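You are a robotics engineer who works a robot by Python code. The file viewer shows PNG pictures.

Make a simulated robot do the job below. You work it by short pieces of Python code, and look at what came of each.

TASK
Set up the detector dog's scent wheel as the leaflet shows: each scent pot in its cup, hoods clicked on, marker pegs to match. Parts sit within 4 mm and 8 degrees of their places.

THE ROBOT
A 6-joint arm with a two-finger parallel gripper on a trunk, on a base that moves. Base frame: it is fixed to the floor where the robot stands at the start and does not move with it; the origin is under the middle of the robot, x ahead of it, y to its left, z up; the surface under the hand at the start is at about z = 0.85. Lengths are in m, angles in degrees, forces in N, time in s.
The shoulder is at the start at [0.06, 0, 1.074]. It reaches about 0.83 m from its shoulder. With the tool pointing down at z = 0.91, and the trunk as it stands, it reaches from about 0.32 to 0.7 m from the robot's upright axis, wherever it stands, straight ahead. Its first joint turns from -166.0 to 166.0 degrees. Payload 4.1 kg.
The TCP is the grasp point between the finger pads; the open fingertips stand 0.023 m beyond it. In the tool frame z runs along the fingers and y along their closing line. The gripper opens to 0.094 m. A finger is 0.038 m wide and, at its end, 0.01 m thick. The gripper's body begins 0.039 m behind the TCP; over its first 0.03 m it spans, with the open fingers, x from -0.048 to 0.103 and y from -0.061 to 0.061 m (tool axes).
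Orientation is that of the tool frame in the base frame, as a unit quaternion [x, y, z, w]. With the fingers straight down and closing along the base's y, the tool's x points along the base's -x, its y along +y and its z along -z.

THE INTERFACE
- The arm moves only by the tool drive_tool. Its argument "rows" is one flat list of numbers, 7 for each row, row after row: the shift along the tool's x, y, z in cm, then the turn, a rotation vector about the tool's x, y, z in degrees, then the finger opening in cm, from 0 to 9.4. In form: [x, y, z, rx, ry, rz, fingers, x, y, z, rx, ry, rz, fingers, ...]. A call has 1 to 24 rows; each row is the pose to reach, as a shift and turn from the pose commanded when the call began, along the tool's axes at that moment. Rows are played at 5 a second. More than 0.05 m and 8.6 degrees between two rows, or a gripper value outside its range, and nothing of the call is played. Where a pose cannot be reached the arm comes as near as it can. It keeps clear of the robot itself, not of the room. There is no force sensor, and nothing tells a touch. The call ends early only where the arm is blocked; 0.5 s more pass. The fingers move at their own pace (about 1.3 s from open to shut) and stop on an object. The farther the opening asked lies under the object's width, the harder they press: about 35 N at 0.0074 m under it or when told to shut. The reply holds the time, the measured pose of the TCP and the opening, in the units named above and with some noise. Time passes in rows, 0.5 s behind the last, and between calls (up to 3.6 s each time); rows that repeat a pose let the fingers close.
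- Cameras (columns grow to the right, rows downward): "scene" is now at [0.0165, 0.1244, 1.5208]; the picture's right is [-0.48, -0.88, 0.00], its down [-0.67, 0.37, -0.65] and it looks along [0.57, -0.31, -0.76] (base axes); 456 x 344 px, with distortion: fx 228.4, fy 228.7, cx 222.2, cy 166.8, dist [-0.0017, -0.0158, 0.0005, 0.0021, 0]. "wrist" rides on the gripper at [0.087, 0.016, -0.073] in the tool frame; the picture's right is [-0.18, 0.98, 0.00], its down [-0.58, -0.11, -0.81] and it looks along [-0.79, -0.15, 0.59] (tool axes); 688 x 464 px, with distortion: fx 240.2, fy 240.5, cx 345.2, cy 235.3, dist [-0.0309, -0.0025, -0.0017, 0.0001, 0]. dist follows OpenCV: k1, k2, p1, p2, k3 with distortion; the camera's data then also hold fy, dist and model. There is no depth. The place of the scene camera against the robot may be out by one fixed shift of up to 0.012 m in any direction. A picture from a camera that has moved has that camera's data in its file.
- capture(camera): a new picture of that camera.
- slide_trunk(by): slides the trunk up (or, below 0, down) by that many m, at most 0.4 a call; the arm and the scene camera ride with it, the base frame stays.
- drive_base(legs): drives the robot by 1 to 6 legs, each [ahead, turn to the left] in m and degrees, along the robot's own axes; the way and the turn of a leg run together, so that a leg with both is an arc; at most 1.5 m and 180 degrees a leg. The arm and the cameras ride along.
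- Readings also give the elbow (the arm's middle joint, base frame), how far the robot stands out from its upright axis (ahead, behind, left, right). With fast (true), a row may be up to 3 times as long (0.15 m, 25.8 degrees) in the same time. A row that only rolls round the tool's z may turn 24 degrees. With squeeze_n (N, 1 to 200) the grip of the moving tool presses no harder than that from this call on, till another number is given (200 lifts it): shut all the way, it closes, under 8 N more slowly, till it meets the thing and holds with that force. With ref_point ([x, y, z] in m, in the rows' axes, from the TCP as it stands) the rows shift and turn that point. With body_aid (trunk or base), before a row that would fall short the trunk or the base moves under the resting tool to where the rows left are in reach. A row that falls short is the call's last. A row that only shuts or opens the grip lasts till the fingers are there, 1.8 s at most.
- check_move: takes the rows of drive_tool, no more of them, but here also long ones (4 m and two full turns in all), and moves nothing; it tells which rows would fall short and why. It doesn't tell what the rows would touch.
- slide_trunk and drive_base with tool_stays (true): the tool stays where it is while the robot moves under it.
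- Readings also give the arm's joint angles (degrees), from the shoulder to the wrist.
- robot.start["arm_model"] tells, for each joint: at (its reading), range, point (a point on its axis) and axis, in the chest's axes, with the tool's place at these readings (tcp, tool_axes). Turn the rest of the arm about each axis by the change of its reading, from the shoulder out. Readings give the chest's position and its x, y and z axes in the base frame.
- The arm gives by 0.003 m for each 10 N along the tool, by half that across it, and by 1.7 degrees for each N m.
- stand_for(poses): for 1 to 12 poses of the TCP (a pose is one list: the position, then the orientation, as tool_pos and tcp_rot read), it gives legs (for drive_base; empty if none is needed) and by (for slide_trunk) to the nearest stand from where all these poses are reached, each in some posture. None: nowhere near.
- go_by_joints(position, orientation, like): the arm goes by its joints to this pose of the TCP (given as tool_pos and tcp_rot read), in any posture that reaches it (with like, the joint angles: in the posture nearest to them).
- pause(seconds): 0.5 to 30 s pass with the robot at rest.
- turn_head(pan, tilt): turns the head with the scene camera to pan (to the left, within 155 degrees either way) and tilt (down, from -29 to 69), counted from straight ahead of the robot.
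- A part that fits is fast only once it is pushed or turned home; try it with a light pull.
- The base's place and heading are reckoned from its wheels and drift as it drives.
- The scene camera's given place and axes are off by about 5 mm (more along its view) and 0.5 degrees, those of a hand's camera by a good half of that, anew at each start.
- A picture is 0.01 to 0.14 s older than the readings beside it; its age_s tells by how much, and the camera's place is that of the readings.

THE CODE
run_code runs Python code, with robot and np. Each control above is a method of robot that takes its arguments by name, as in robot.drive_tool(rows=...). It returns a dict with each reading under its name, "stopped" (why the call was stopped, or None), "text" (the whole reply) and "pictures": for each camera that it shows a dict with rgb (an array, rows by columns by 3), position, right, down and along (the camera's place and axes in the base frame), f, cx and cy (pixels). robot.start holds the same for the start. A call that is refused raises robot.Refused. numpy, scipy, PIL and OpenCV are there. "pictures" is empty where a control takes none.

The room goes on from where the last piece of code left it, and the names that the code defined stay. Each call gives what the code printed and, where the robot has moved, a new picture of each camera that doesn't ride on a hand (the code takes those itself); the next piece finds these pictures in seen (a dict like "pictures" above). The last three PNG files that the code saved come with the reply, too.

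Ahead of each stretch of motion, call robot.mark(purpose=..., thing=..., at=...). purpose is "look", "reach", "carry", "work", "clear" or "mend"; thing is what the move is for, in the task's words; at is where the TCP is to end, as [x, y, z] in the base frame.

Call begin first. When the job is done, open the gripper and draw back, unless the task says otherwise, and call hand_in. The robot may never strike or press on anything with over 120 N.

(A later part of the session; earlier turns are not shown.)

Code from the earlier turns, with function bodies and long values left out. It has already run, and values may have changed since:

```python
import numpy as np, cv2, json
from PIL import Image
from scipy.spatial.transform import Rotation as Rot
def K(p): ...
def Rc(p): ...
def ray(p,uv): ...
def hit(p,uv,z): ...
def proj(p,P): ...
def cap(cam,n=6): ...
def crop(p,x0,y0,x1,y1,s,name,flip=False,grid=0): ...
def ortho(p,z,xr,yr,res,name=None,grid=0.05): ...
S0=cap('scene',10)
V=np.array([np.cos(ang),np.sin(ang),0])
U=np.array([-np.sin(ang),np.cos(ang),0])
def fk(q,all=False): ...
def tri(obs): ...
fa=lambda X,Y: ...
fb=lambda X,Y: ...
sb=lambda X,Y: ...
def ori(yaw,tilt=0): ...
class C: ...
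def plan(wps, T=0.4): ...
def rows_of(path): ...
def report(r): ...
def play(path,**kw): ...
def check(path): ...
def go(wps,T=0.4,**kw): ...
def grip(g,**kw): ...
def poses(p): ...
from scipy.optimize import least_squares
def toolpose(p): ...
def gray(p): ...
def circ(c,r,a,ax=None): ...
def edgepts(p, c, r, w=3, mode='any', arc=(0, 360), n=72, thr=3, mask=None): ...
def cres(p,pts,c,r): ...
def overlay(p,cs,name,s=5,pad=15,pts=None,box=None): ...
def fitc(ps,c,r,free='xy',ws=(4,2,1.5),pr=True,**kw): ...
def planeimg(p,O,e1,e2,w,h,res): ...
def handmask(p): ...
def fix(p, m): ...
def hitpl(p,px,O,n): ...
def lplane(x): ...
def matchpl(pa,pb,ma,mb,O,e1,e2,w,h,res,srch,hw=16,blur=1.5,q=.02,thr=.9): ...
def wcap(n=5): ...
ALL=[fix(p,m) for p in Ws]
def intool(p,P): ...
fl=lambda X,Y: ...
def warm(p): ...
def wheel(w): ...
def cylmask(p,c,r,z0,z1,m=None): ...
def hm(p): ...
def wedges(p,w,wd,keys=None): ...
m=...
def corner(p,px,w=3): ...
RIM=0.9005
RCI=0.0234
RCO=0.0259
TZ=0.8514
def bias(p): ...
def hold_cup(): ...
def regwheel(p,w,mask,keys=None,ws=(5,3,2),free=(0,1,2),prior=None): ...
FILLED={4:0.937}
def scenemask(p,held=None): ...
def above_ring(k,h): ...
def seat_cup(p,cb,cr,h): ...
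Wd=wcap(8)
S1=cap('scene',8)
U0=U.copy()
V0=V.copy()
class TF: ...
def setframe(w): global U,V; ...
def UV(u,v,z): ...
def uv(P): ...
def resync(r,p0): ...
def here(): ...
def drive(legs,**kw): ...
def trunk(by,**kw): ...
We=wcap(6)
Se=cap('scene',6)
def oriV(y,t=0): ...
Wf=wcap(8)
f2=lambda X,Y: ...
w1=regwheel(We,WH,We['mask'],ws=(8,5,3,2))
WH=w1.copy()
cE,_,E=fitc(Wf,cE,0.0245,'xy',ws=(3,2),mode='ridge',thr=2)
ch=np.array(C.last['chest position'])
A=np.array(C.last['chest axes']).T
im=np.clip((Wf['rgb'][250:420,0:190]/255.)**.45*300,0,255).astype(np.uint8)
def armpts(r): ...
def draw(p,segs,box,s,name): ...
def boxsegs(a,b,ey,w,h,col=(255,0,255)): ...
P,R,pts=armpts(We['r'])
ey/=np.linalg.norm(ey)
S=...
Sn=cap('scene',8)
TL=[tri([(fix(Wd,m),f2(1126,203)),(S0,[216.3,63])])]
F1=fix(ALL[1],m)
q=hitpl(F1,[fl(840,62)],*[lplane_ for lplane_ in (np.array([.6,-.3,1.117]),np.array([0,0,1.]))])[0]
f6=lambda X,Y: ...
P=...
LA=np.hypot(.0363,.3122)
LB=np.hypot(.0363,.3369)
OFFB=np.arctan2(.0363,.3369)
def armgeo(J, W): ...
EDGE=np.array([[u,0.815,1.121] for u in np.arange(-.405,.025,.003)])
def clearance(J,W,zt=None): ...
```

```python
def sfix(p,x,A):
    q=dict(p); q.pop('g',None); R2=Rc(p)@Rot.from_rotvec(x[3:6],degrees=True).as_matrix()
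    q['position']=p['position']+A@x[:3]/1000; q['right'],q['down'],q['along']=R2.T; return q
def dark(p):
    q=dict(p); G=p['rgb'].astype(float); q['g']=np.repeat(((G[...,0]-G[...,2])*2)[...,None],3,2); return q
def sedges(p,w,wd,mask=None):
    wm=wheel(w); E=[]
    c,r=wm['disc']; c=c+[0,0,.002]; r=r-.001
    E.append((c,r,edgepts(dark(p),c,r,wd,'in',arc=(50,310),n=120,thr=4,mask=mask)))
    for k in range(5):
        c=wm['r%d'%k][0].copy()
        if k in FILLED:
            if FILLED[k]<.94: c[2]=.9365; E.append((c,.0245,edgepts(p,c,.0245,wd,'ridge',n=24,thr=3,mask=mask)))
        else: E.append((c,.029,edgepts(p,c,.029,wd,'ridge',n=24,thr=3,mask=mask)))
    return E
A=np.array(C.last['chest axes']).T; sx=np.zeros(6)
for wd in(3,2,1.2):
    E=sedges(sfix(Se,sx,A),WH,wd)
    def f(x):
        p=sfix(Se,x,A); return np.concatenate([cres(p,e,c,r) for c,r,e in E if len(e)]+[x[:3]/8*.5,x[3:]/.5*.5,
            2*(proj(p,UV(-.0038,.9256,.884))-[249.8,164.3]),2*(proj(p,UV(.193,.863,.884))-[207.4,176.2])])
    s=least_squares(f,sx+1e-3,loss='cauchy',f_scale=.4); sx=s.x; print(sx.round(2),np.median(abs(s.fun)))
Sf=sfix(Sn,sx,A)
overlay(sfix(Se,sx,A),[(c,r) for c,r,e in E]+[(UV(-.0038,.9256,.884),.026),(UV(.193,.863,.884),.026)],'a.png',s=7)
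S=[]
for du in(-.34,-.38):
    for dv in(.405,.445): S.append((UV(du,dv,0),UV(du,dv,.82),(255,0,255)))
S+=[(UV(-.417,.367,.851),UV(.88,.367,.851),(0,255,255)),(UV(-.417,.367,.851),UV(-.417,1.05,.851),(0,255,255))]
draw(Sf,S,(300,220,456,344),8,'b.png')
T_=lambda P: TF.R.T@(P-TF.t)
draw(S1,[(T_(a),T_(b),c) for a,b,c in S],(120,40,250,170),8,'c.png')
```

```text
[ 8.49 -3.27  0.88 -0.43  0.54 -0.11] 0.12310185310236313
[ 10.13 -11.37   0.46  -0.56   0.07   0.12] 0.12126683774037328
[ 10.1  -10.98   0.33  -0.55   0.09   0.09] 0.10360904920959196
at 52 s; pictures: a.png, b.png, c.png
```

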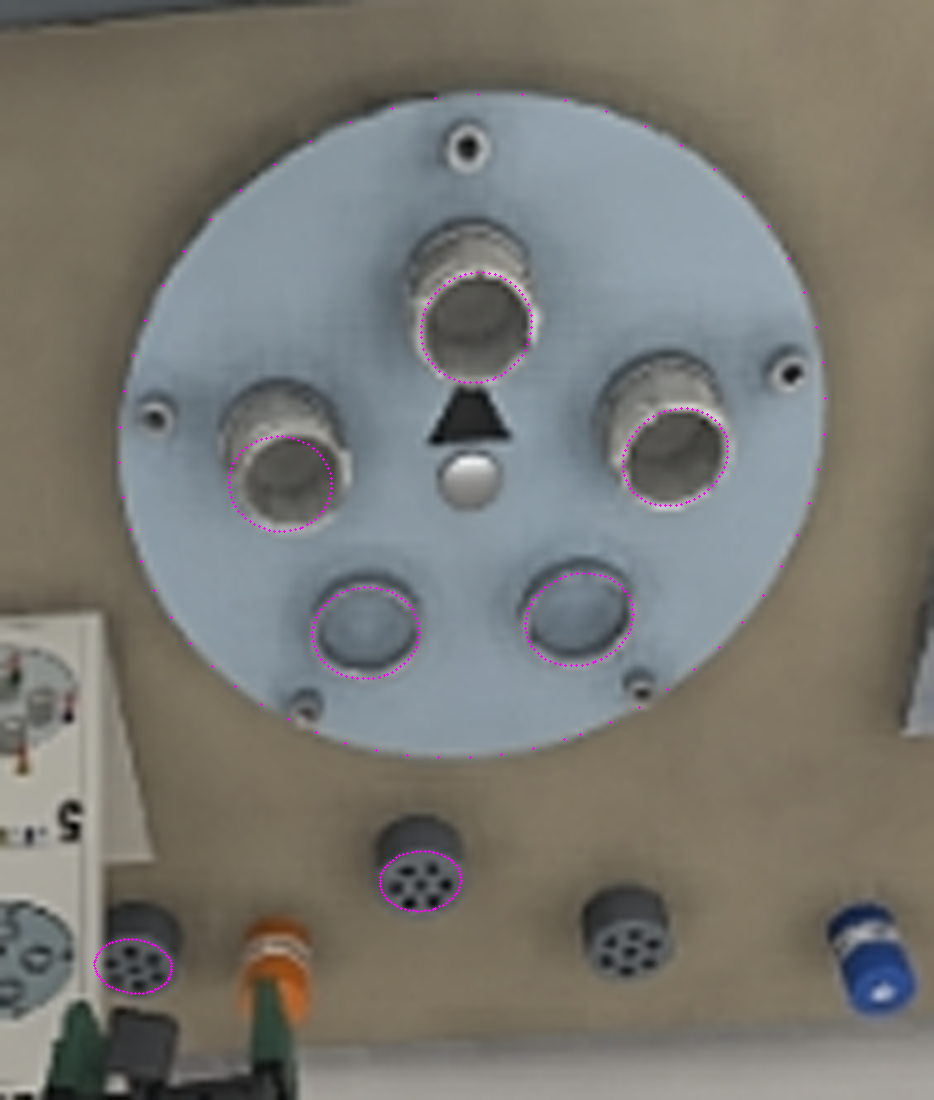

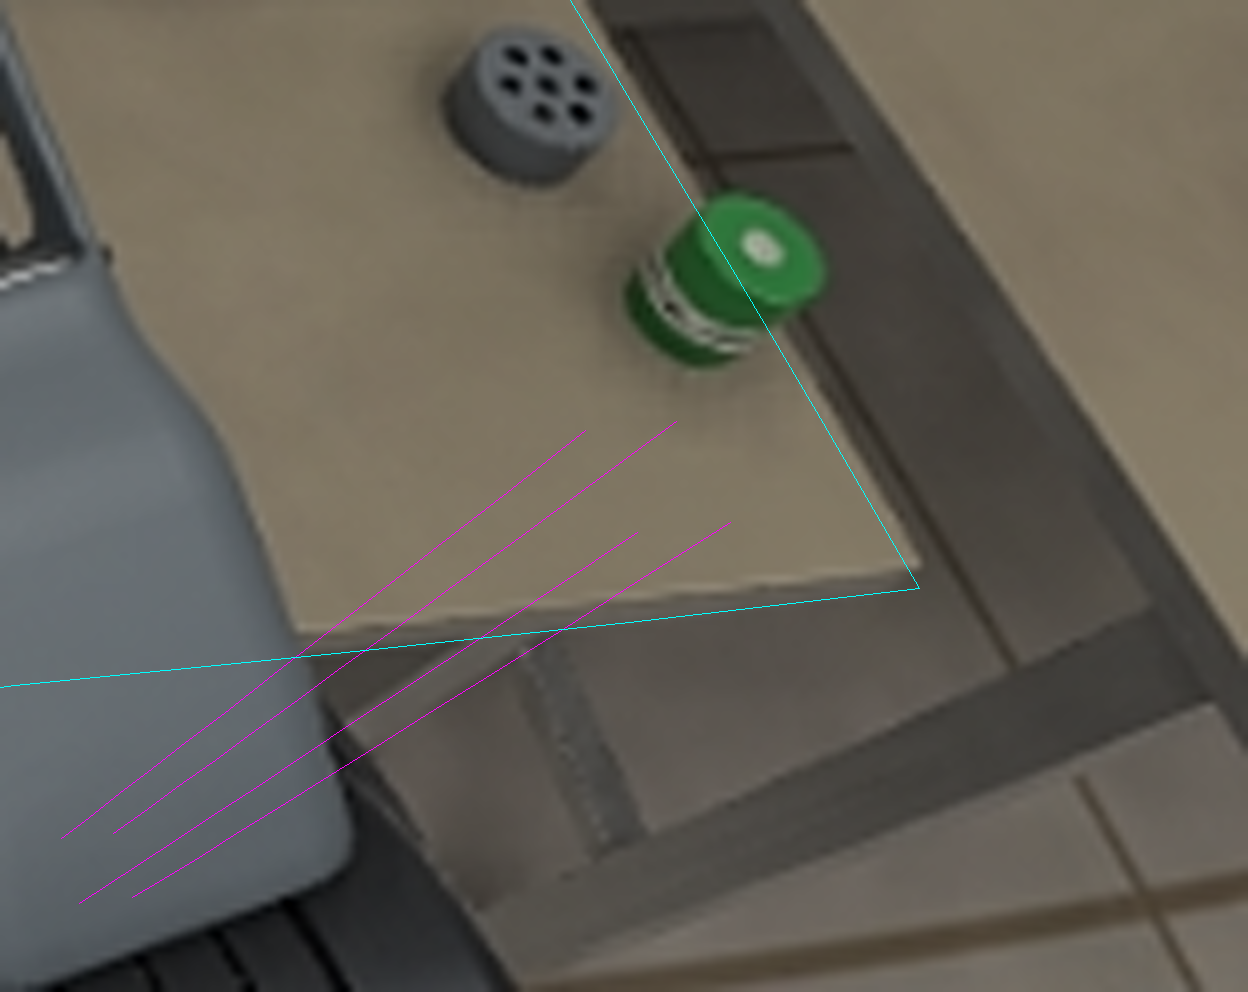

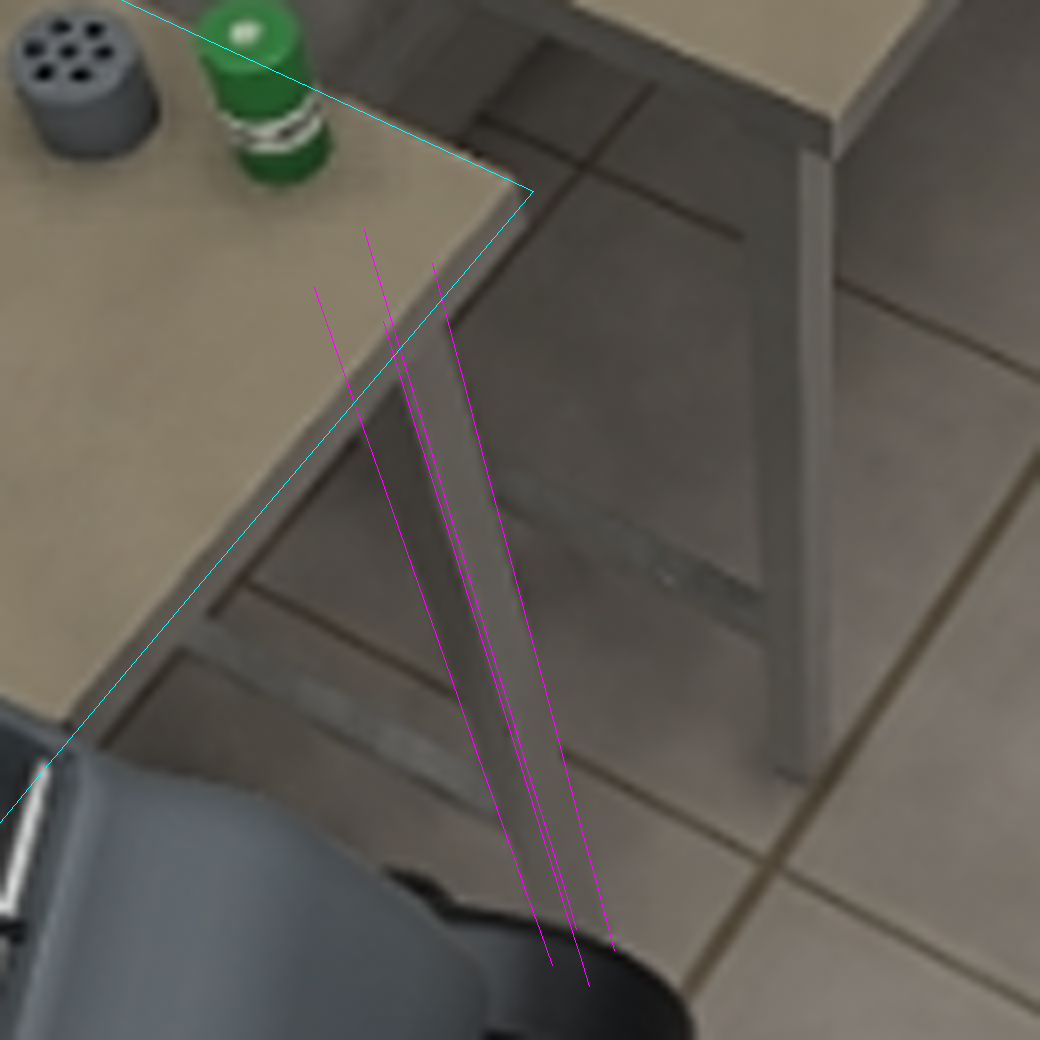

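```python
def blob(p,px,rad,sign=1):
    G=p['rgb'].astype(float); G=G.min(2) if sign>0 else -G.mean(2); c=np.array(px,float)
    for i in range(4):
        Y,X=np.mgrid[int(c[1])-rad-1:int(c[1])+rad+3,int(c[0])-rad-1:int(c[0])+rad+3]; ok=np.hypot(X-c[0],Y-c[1])<=rad
        g=G[Y,X]; lo,hi=np.percentile(g[ok],15),g[ok].max(); w=np.clip((g-lo)/(hi-lo)-.3,0,.5)*ok
        c=np.array([(w*X).sum(),(w*Y).sum()])/w.sum()
    return c
uv0=lambda P: np.array([P@U0,P@V0,P[2]])
F0,F2,F3=fix(ALL[0],m),fix(ALL[2],m),fix(ALL[3],m)
LM={}
P,e=tri([(F0,blob(F0,[185,141.5],9)),(F3,blob(F3,[174,229],14))]); LM['green']=uv0(P); print(LM['green'],e); ZP=P[2]
LM['hoodR']=uv0(hit(F2,blob(F2,fl(1026,207),7,-1),.884))
LM['yellow']=uv0(hit(Wd,blob(Wd,f2(177,672),10),ZP)); LM['purple']=uv0(hit(Wd,blob(Wd,f2(82,599),9),ZP))
P,e=tri([(We,blob(We,f2(650,533),5)),(Wf,blob(Wf,f2(174,644),19))]); LM['orange']=uv(P); print(e)
LM['blue']=uv(hit(We,blob(We,f2(223,536),6),ZP))
LM['hood3']=np.array([-.0038,.9256,.884]); LM['hood2']=np.array([.193,.863,.884])
for k in range(5): LM['s%d'%k]=uv(wheel(WH)['s%d'%k][0])
print({k:v.round(4).tolist() for k,v in LM.items()})
def sobs(p,q,keys):
    o={}
    for k in keys:
        px=proj(q,UV(*LM[k]))
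        if not(5<px[0]<450 and 5<px[1]<338): continue
        o[k]=blob(p,px,3 if k[:4]!='hood' else 1,1 if k in('green','yellow','purple','orange','blue') else -1) if k[0]!='s' else blob(p,px,2,-1)
    return o
ob=sobs(Sn,Sf,['green','yellow','purple','blue','s0','s1','s4','s2','s3'])
ob['hoodR']=np.array([300+547.5/8-.5,220+84.5/8-.5]); ob['hood2']=np.array([207.4,176.2])
def f(x):
    p=sfix(Sn,x,A); return np.concatenate([proj(p,UV(*LM[k]))-v for k,v in ob.items()]+[x[:3]/8*.3,x[3:]/.5*.3])
s=least_squares(f,sx,loss='cauchy',f_scale=.4); sx=s.x; print(sx.round(2),dict(zip(ob,s.fun.reshape(-1,2).round(1).tolist())))
Sf=sfix(Sn,sx,A)
draw(Sf,S,(300,220,456,344),8,'b.png')
print('red',uv(hit(Sf,blob(Sn,[98.5,199.5],3),ZP)),'hood1',uv(hit(Sf,[175.5,166.2],.884)),'cupD',uv(hit(Sf,[81,236.5],RIM)))
```

```text
[-0.38196016  0.47689437  0.91304632] [array([0., 0.]), array([-0. , -0.1])]
[array([-0. , -0.1]), array([0.4, 0.1])]
{'green': [-0.382, 0.4769, 0.913], 'hoodR': [-0.3556, 0.5651, 0.884], 'yellow': [0.5047, 0.4575, 0.913], 'purple': [0.6209, 0.4724, 0.913], 'orange': [0.0911, 0.9401, 0.9118], 'blue': [0.4937, 0.9587, 0.913], 'hood3': [-0.0038, 0.9256, 0.884], 'hood2': [0.193, 0.863, 0.884], 's0': [0.2278, 0.4242, 0.8992], 's1': [0.3812, 0.5367, 0.8992], 's2': [0.3217, 0.7174, 0.8992], 's3': [0.1314, 0.7165, 0.8992], 's4': [0.0734, 0.5354, 0.8992]}
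[  9.84 -11.    -2.62  -0.46   0.07   0.13] {'green': [-0.1, -0.1], 'yellow': [0.1, 0.2], 'purple': [-0.2, 0.1], 'blue': [0.4, 0.2], 's0': [-0.1, -0.0], 's1': [-0.1, -0.2], 's4': [0.1, -0.2], 's2': [0.2, -0.2], 's3': [0.7, -0.6], 'hoodR': [0.0, 0.4], 'hood2': [-0.3, 0.1]}
red [0.6044 0.7501 0.913 ] hood1 [0.3309 0.9347 0.884 ] cupD [0.6229 0.6103 0.9005]
at 52 s; pictures: b.png
```

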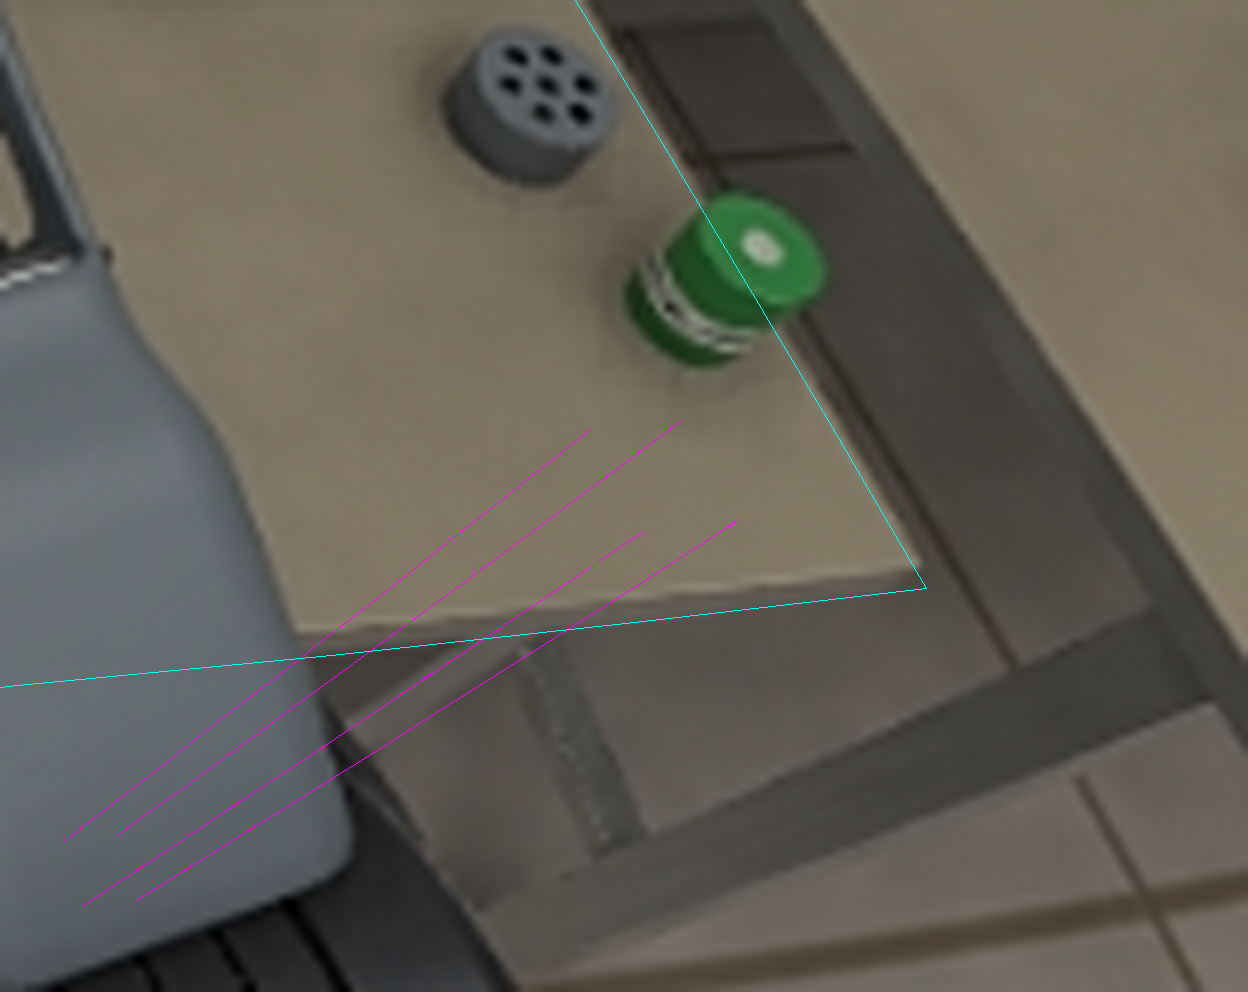

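```python
ch=np.array(C.last['chest position'])
for dz in(-.161,-.172): print((A.T@(hit(Sf,[[197.8,313.3],[260,307.3]],ch[2]+dz)-ch).T).T.round(4))
def robuv():
    r=C.last; ch=np.array(r['chest position']); A=np.array(r['chest axes']).T
    return uv(ch)[:2], np.degrees(np.arctan2(A[1,0],A[0,0]))-TF.yaw
print(robuv())
def rel2base(p,psi,q,z):
    # the base-frame point that will be at table place q once the robot stands at p,psi
    ps=np.radians(psi); d=np.array(q)-p; fw=d[0]*np.sin(ps)+d[1]*np.cos(ps); lf=d[0]*np.cos(ps)-d[1]*np.sin(ps)
    ch=np.array(C.last['chest position']); A=np.array(C.last['chest axes']).T
    P=ch+A[:,0]*fw+A[:,1]*lf; P[2]=z; return P
B=np.array([-0.054,0.366]); BPSI=12.
Pc=rel2base(B,BPSI,(-0.19,0.93),1.175); print(uv(Pc))
path=plan([(UV(0.14,0.80,1.10),oriV(-108),None,0.2),(UV(0.10,0.74,1.18),None,None,0.2),(Pc,oriV(-90-BPSI+robuv()[1]),None,0.2)])
print(len(path),check(path))
print([uv(p[0]).round(3).tolist() for p in path])
```

```text
[[ 0.1743  0.1928 -0.1609]
 [ 0.1734  0.0471 -0.161 ]]
[[ 0.1767  0.1936 -0.1719]
 [ 0.1758  0.0453 -0.172 ]]
(array([0.0319, 0.1681]), np.float64(0.7200177169885258))
[-0.2118  0.6945  1.175 ]
17 every row is in reach
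[[0.146, 0.823, 0.955], [0.145, 0.819, 0.982], [0.143, 0.813, 1.02], [0.142, 0.806, 1.059], [0.137, 0.797, 1.095], [0.127, 0.78, 1.127], [0.112, 0.759, 1.155], [0.09, 0.742, 1.174], [0.056, 0.734, 1.179], [0.018, 0.728, 1.179], [-0.021, 0.722, 1.178], [-0.059, 0.717, 1.177], [-0.098, 0.711, 1.177], [-0.136, 0.706, 1.176], [-0.174, 0.7, 1.176], [-0.202, 0.696, 1.175], [-0.212, 0.694, 1.175]]
at 52 s; pictures: scene
```

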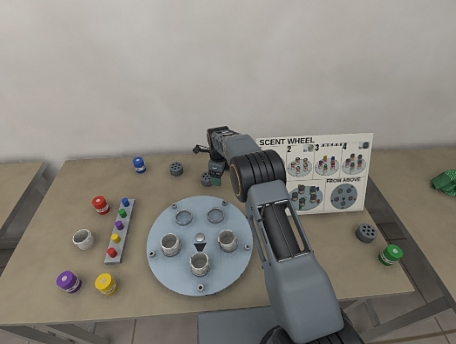

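```python
def locate(keys=None,show=None):
    global WH
    p=cap('scene',6); A=np.array(C.last['chest axes']).T; q=sfix(p,sx,A); w=WH.copy()
    ks=keys or [k for k in LM if k[:4]!='hood']
    for wd in(4,2,1.2):
        E=sedges(q,w,wd); ob=sobs(p,q,ks) if wd<4 else {}
        def f(v):
            y=w.copy(); y[:3]+=v; setframe(y); Rz=Rot.from_euler('z',v[2],degrees=True).as_matrix(); c0=np.r_[w[:2],0]/1000
            return np.concatenate([cres(q,e,Rz@(c-c0)+c0+np.r_[v[:2],0]/1000,r) for c,r,e in E if len(e)]+[2*(proj(q,UV(*LM[k]))-x) for k,x in ob.items()]+[v*[.01,.01,.3]])
        s=least_squares(f,np.zeros(3)+1e-3,loss='cauchy',f_scale=.5); w[:3]+=s.x; setframe(w)
    print('wheel',w[:3].round(2),'shift',(w[:3]-WH[:3]).round(2),'mad',np.median(abs(s.fun)).round(2),{k:np.round(proj(q,UV(*LM[k]))-x,1).tolist() for k,x in ob.items()})
    WH=w; print('robot',robuv())
    if show: overlay(q,[(c,r) for c,r,e in sedges(q,w,1.2)]+[(UV(*LM[k]),.008) for k in LM],show,box=(0,90,456,344))
    return q
robot.mark(purpose='reach',thing='cup behind the leaflet',at=UV(-0.194,0.949,0.90).tolist())
play(path)
trunk(0.008)
r=drive([[0,71.3],[-0.145,0],[0,-60]])
q=locate(show='a.png')
```

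```text
t 56.2 stop None cmd [ 0.5699 -0.4434  1.175 ] err mm [-2.5  0.5  0.8] rot [-0.16  0.04 -0.51] open 0.0743 q [28.4, 30.6, 0.0, 74.1, -0.1, 75.3, 74.2] chest [0.1636, -0.0294, 1.1527]
t 56.9 None robot uv [0.0296 0.1699] heading 0.6 tcp [-0.2119  0.6944  1.184 ] chest [0.1625, -0.0286, 1.1583]
t 64.3 None robot uv [-0.1058  0.1243] heading 12.9 tcp [-0.2308  0.6894  1.184 ] chest [0.0715, -0.1416, 1.1586]
wheel [626.56   6.66 158.83] shift [ 2.84  1.23 -0.2 ] mad 0.17 {'green': [-1.1, -0.4], 'yellow': [-0.1, 0.5], 'purple': [-0.2, 0.1], 'orange': [0.3, 0.6], 'blue': [0.7, 2.2], 's0': [-0.3, 0.1], 's1': [-0.2, -0.2], 's2': [-0.3, -1.6], 's3': [0.3, -0.4], 's4': [0.1, 0.1]}
robot (array([-0.1096,  0.1205]), np.float64(13.199552751640027))
at 64 s; pictures: scene, a.png
```

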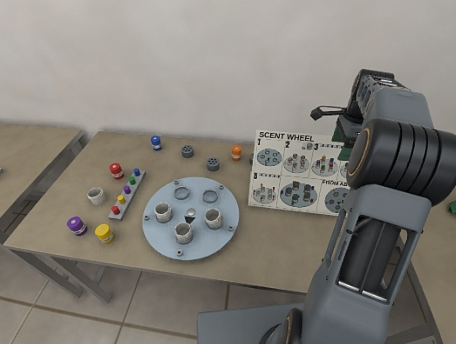

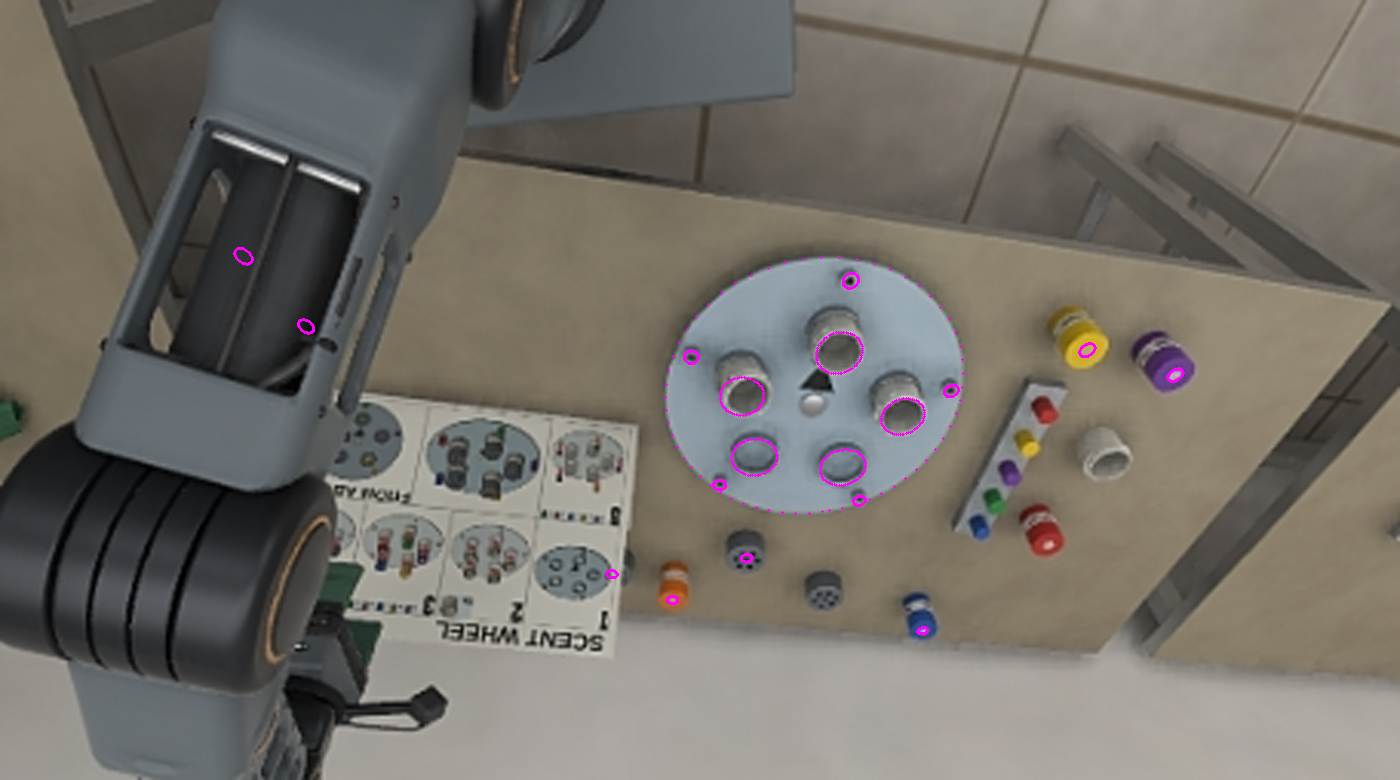

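```python
def gaps():
    p,psi=robuv(); ps=np.radians(psi)
    def rel(q): d=np.array(q[:2])-p; return np.array([d[0]*np.sin(ps)+d[1]*np.cos(ps),d[0]*np.cos(ps)-d[1]*np.sin(ps)]).round(4)
    wm=wheel(WH)
    print('r4',rel(uv(wm['r4'][0])),'s4',rel(uv(wm['s4'][0])),'r0',rel(uv(wm['r0'][0])),'leg',rel([-.336,.417]),'J',(p+.06*np.array([np.sin(ps),np.cos(ps)])).round(4))
r=drive([[0.195,0]])
q=locate(keys=['yellow','purple','orange','blue','s1','s4','s2','s3']); gaps()
crop(q,90,170,330,344,5,'a.png')
```

```text
t 65.7 None robot uv [-0.0673  0.3018] heading 12.9 tcp [-0.1905  0.8738  1.1832] chest [0.2629, -0.1668, 1.1569]
wheel [623.19   6.41 158.86] shift [-3.37 -0.25  0.03] mad 0.19 {'yellow': [0.2, 0.7], 'purple': [-0.1, 0.3], 'orange': [0.0, 0.2], 'blue': [0.1, 0.2], 's1': [-0.2, 0.0], 's4': [0.3, 0.2], 's2': [-0.1, -0.5], 's3': [0.2, -0.0]}
robot (array([-0.0632,  0.3112]), np.float64(12.917125309745888))
r4 [0.2818 0.1373] s4 [0.2491 0.083 ] r0 [0.2369 0.2439] leg [ 0.0421 -0.2895] J [-0.0498  0.3697]
at 66 s; pictures: scene, a.png
```

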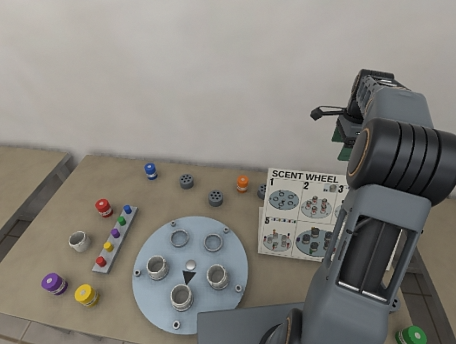

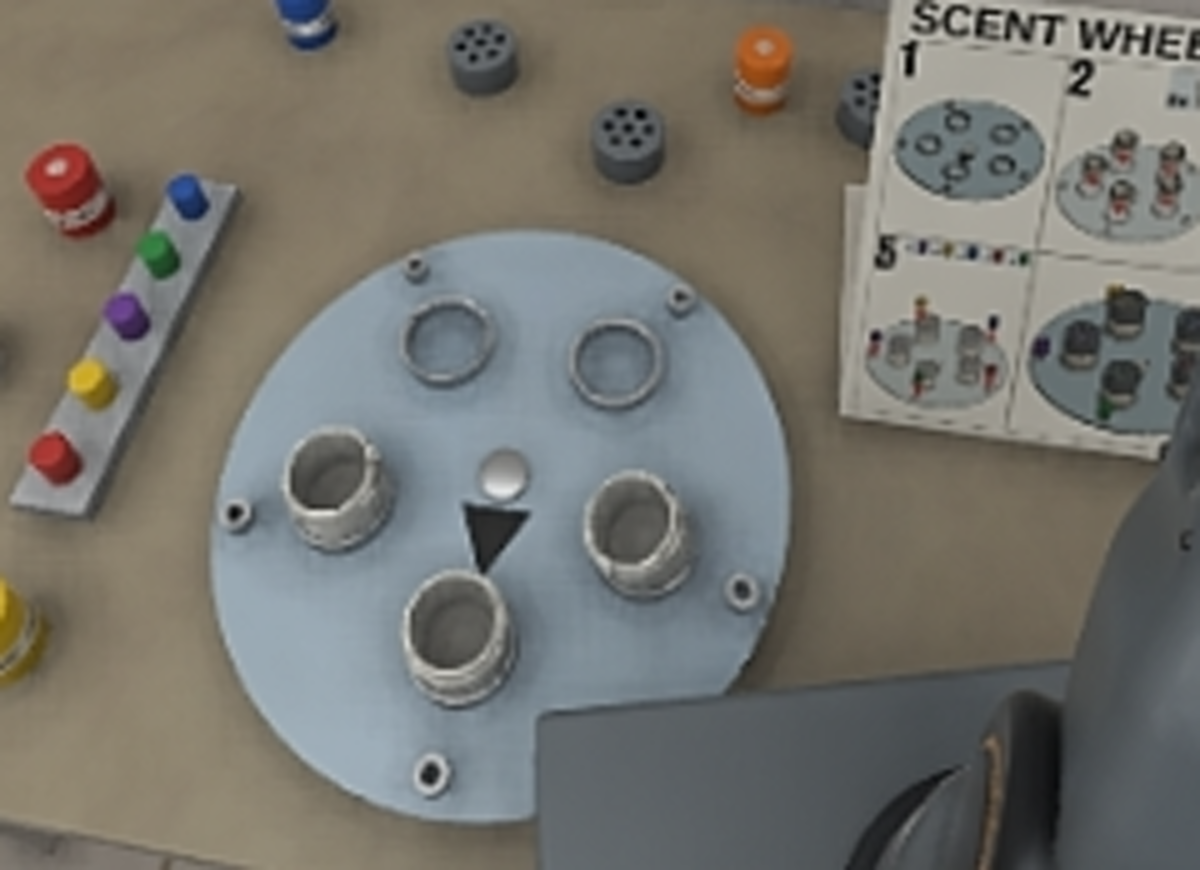

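```python
r=drive([[0.057,0]])
q=locate(keys=['yellow','purple','orange','blue','s1','s2','s3']); gaps(); print(r['text'])
Wg=wcap(8)
crop(Wg,0,0,688,464,2,'a.png',flip=True)
```

```text
t 66.7 None robot uv [-0.0486  0.3655] heading 12.8 tcp [-0.1794  0.9278  1.1843] chest [0.3135, -0.173, 1.1576]
wheel [622.05   6.34 158.66] shift [-1.14 -0.06 -0.2 ] mad 0.19 {'yellow': [0.2, 0.5], 'purple': [-0.1, 0.2], 'orange': [0.3, 0.4], 'blue': [0.5, 0.2], 's1': [-0.5, 0.2], 's2': [-0.2, -0.3], 's3': [0.4, -0.0]}
robot (array([-0.0512,  0.3627]), np.float64(13.073791399335589))
r4 [0.2293 0.1365] s4 [0.1964 0.0823] r0 [0.1847 0.2432] leg [-0.0115 -0.2897] J [-0.0376  0.4211]
t: 66.7
tool_pos: [0.7953, -0.4941, 1.1841]
tcp_rot: [0.823, 0.569, -0.001, 0.001]
opening: 0.0743
joint angles: [28.4, 30.4, 0.0, 74.0, -0.2, 75.5, 74.2]
elbow: [0.5258, -0.2938, 1.4089]
trunk travel left (down, up): [-0.588, 0.002]
robot x, y, heading: [0.3188, -0.1725, -8.1]
stands out: [0.578, 0.263, 0.276, 0.3]
chest position: [0.3135, -0.173, 1.1576]
chest axes: [[0.9902, -0.1394, 0.0013], [0.1394, 0.9902, 0.0], [-0.0013, 0.0002, 1.0]]
head pan, tilt: [-5.1, 45.0]
tool-cmd mm [-2.5  0.  -1.7] rot [-0.2  -0.17 -0.62]
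at 67 s; pictures: scene, a.png
```

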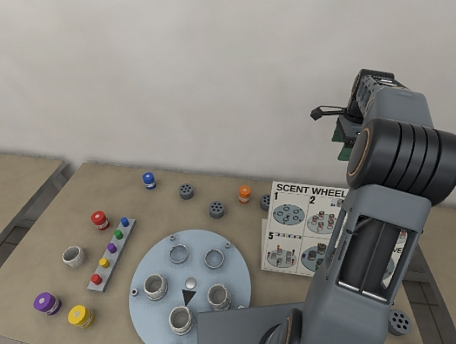

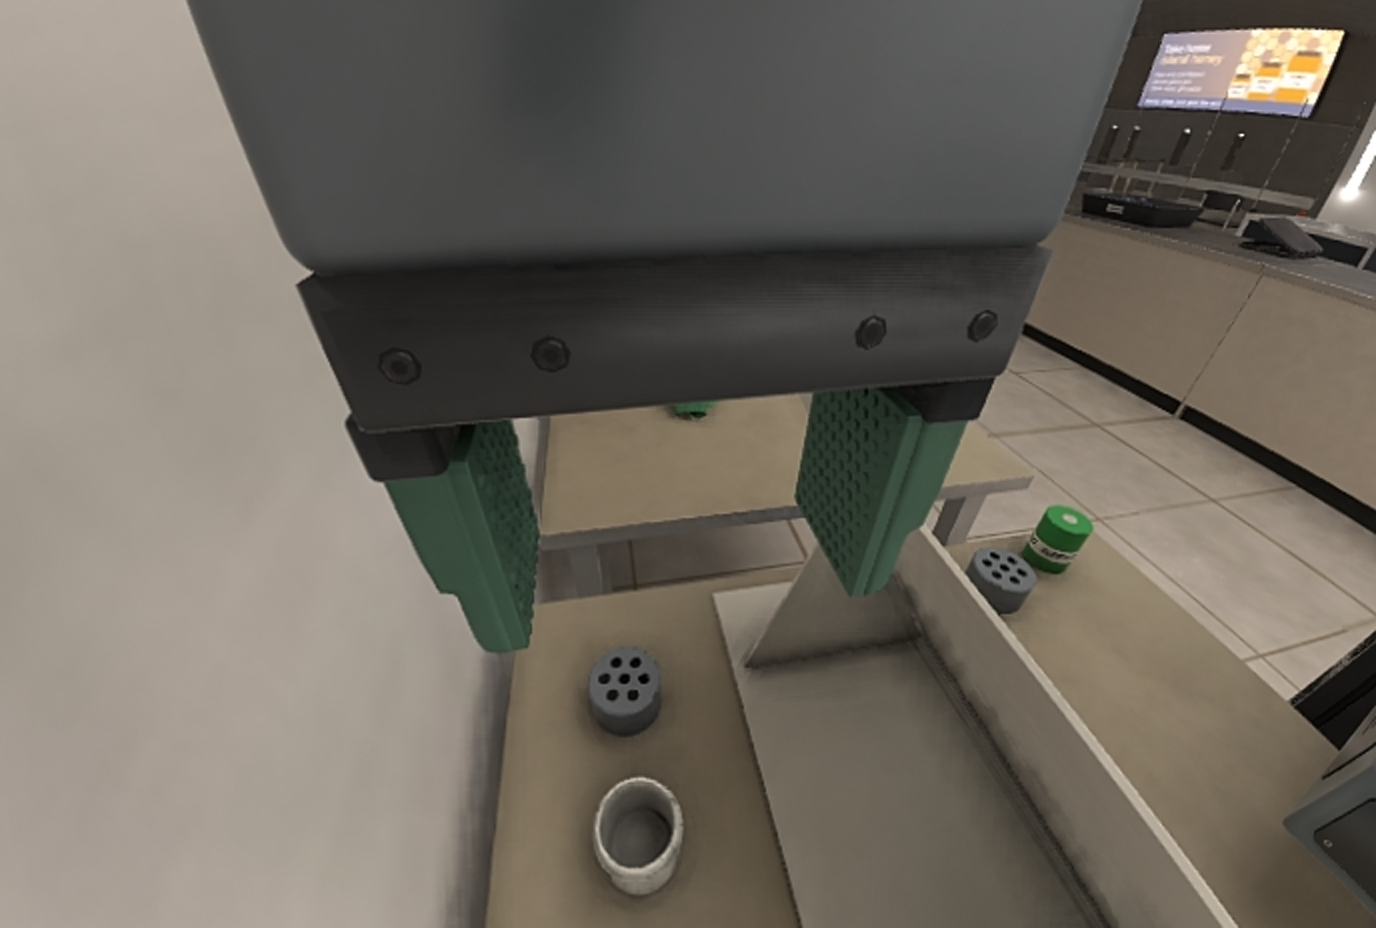

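```python
cE,_,E=fitc(Wg,hit(Wg,f2(637,822),RIM),0.0245,'xy',ws=(4,2),mode='ridge',thr=2); print('cupE',uv(cE))
h4=hit(Wg,blob(Wg,f2(624,679),2,-1),.884); print('hood4',uv(h4)); LM['hood4']=uv(h4)
print('hoodR',uv(hit(Wg,blob(Wg,f2(1001,568),2,-1),.884)),'green',uv(hit(Wg,blob(Wg,f2(1070,519),5),ZP)))
for px in[(921,533),(1223,924),(927,529),(1238,924)]: print([uv(hit(Wg,f2(*px),z))[:2] for z in(1.115,1.12,1.125)])
print('wall',uv(hit(Wg,f2(488,920),TZ)),'foot',uv(hit(Wg,f2(800,920),.855)))
def shoulder():
    ch=np.array(C.last['chest position']); A=np.array(C.last['chest axes']).T; return uv(ch+A[:,0]*.06)
def pathclear(path):
    J=shoulder(); o=[]
    for P,R,g in path:
        W=uv(P-R[:,2]*.177); zt=np.array([R[:,2]@U,R[:,2]@V,R[2,2]]); o.append(clearance(J,W,zt))
    return (np.array(o)*1000).round(0)
pre=np.array([cE[0],cE[1],RIM+0.048])-bias(Wg)*[1,1,0]
path=plan([(np.r_[pre[:2],1.13],None,None,0.15),(pre,None,None,0.14)])
print(len(path),check(path),pathclear(path),pathclear([(np.r_[pre[:2],RIM],C.R,0)]))
```

```text
fit [ 809.2 -526.1  900.5   24.5] n [72] mad px 0.22
cupE [-0.2023  0.9522  0.9005]
hood4 [-0.3064  0.9528  0.884 ]
hoodR [-0.3534  0.5667  0.884 ] green [-0.3784  0.4789  0.913 ]
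[array([-0.2157,  0.8208]), array([-0.2114,  0.825 ]), array([-0.2071,  0.8293])]
[array([-0.0905,  0.8198]), array([-0.0906,  0.8242]), array([-0.0908,  0.8285])]
[array([-0.2173,  0.8169]), array([-0.213 ,  0.8214]), array([-0.2087,  0.8258])]
[array([-0.0894,  0.8163]), array([-0.0896,  0.8207]), array([-0.0898,  0.8252])]
wall [-0.1793  1.051   0.8514] foot [-0.1454  0.8595  0.855 ]
11 every row is in reach [223. 210. 191. 171. 150. 130. 111.  92.  74.  62.  58.] [31.]
at 67 s; pictures: scene
```

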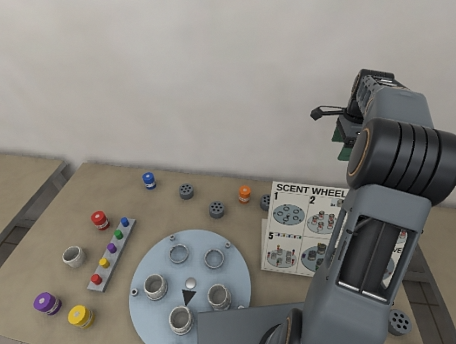

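```python
EDGE=np.array([[u,0.821,1.116] for u in np.arange(-.405,.025,.003)])
play(path)
Wh=wcap(6)
c,_,E=fitc(Wh,cE,RCI,'xy',ws=(10,5,2),mode='in',thr=2); print(uv(c))
overlay(Wh,[(c,RCI),([c[0],c[1],.8514],RCO)],'a.png',box=(0,0,688,400))
print(pathclear([(np.r_[c[:2],RIM],C.R,0)]))
S2=cap('scene',6); crop(S2,250,120,456,300,6,'b.png')
```

```text
t 69.3 stop None cmd [ 0.8117 -0.5261  0.9485] err mm [-1.6  0.2 -0.3] rot [-0.23  0.12 -0.68] open 0.0743 q [30.2, 53.8, 0.0, 76.2, -0.2, 49.9, 72.5] chest [0.3151, -0.1741, 1.1584]
tool-cmd mm [-0.7  0.3 -1.3] rot [-0.12 -0.09 -0.7 ]
fit [ 809.8 -524.9  900.5   23.4] n [71] mad px 0.22
[-0.2009  0.9524  0.9005]
[30.]
at 69 s; pictures: scene, a.png, b.png
```

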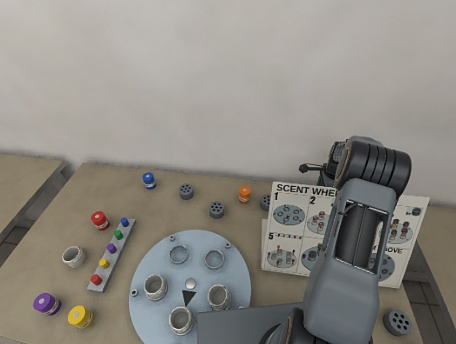

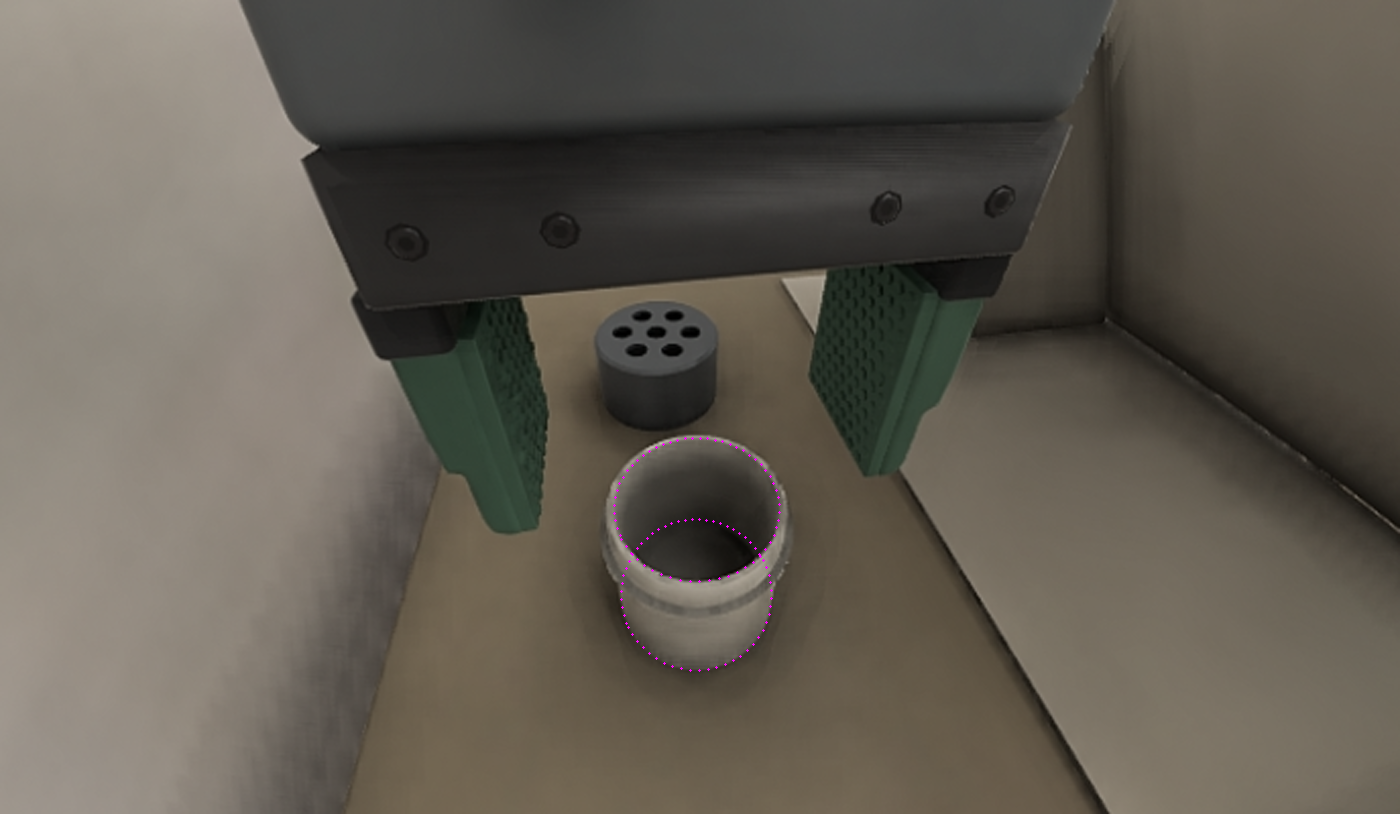

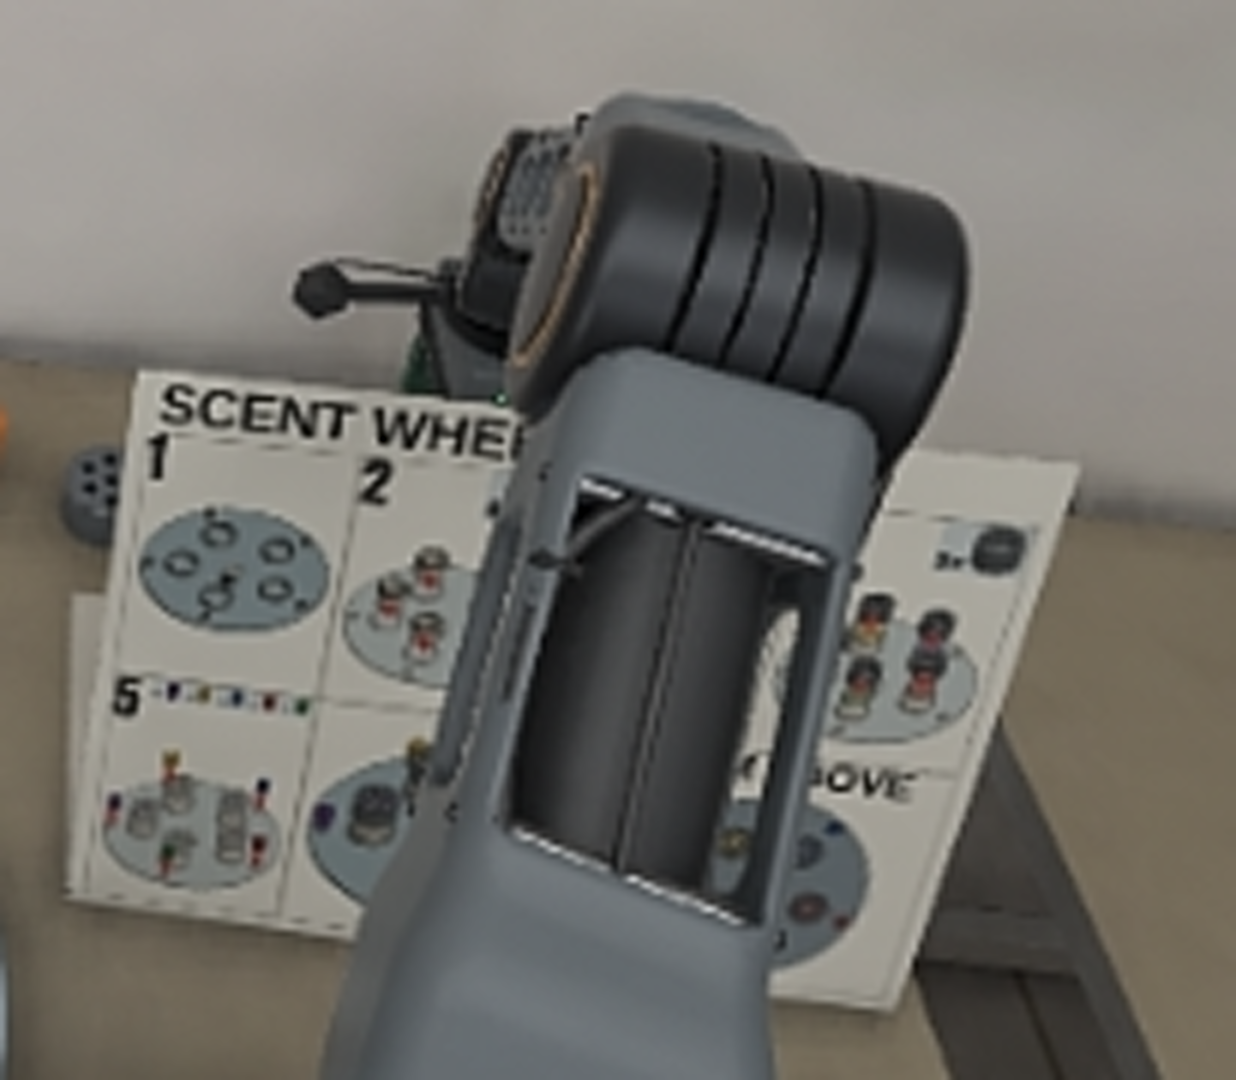

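```python
tgt=np.array([c[0],c[1],RIM+0.003])-bias(Wh)*[1,1,0]
go([(tgt,None,None,0.06)]); grip(0,squeeze_n=20)
h=hold_cup()
Rp=oriV(-70); rc=wheel(WH)['r3'][0]; pre=rc+[0,0,0.014]-Rp@h+[0,0,.001]
path=plan([(UV(-0.195,0.952,1.005),None,None,0.15),(UV(0.14,0.935,1.02),oriV(-85),None,0.22),(UV(0.165,0.70,1.015),Rp,None,0.22),(pre+[0,0,0.025],Rp,None,0.15),(pre,Rp,None,0.08)])
print(len(path),check(path),pathclear(path)); print([uv(p[0]).round(3).tolist() for p in path])
assert pathclear(path).min()>25
robot.mark(purpose='carry',thing='cup',at=(pre-[0,0,.028]).tolist())
play(path)
Wi,cb,cr,w=above_ring(3,h)
```

```text
t 70.9 stop None cmd [ 0.8105 -0.5252  0.9035] err mm [-2.5  0.5 -3. ] rot [-0.23  0.12 -0.68] open 0.0743 q [30.2, 59.2, 0.0, 75.1, -0.2, 45.7, 72.6] chest [0.3152, -0.1741, 1.1584]
t 72.4 stop None cmd [ 0.8105 -0.5252  0.9035] err mm [-0.6  0.7 -2.7] rot [-0.23  0.12 -0.68] open 0.0556 q [30.2, 59.1, 0.0, 75.1, -0.2, 45.8, 72.6] chest [0.3151, -0.1741, 1.1584]
tool-cmd mm [-1.5 -0.3 -2.7] rot [-0.17 -0.08 -0.69]
fit [ 808.  -525.8  851.4   25.9] n [24] mad px 0.1
held [-0.5 -1.  49.4]
22 every row is in reach [ 36.  48.  66.  83.  94.  98. 100. 102. 101. 103. 108. 116. 118. 110. 165. 242. 303. 331. 330. 307. 284. 277.]
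[[-0.201, 0.953, 0.911], [-0.199, 0.953, 0.932], [-0.198, 0.952, 0.961], [-0.193, 0.952, 0.988], [-0.171, 0.951, 1.004], [-0.132, 0.949, 1.008], [-0.089, 0.947, 1.01], [-0.046, 0.944, 1.012], [-0.004, 0.942, 1.014], [0.039, 0.94, 1.016], [0.082, 0.938, 1.017], [0.12, 0.931, 1.019], [0.141, 0.906, 1.019], [0.147, 0.865, 1.018], [0.152, 0.823, 1.018], [0.156, 0.78, 1.017], [0.161, 0.738, 1.016], [0.165, 0.702, 1.009], [0.168, 0.677, 0.995], [0.17, 0.667, 0.979], [0.17, 0.666, 0.968], [0.17, 0.666, 0.964]]
t 77.1 stop None cmd [ 0.6762 -0.076   0.9635] err mm [ 3.3  2.3 -2.6] rot [ 0.    0.   -0.53] open 0.0557 q [-27.5, 22.8, 0.0, 133.4, -0.1, 23.7, 111.2] chest [0.3153, -0.1739, 1.1584]
tool-cmd mm [ 3.7  1.5 -2.9] rot [ 0.07 -0.1  -0.58]
fit [679.  -75.  911.2  25.9] n [24] mad px 0.09
wheel [620.79   6.93 158.51] {'r3': 21, 'r4': 7, 'disc': 16} 0.15
fit [673.6 -76.1 899.1  30.6] n [32] mad px 0.1
cup-ring(model) [ 5.3  1.1 12.1] cup-ring(own) [ 5.4  1.1 12.1]
at 77 s; pictures: scene, a.png
```

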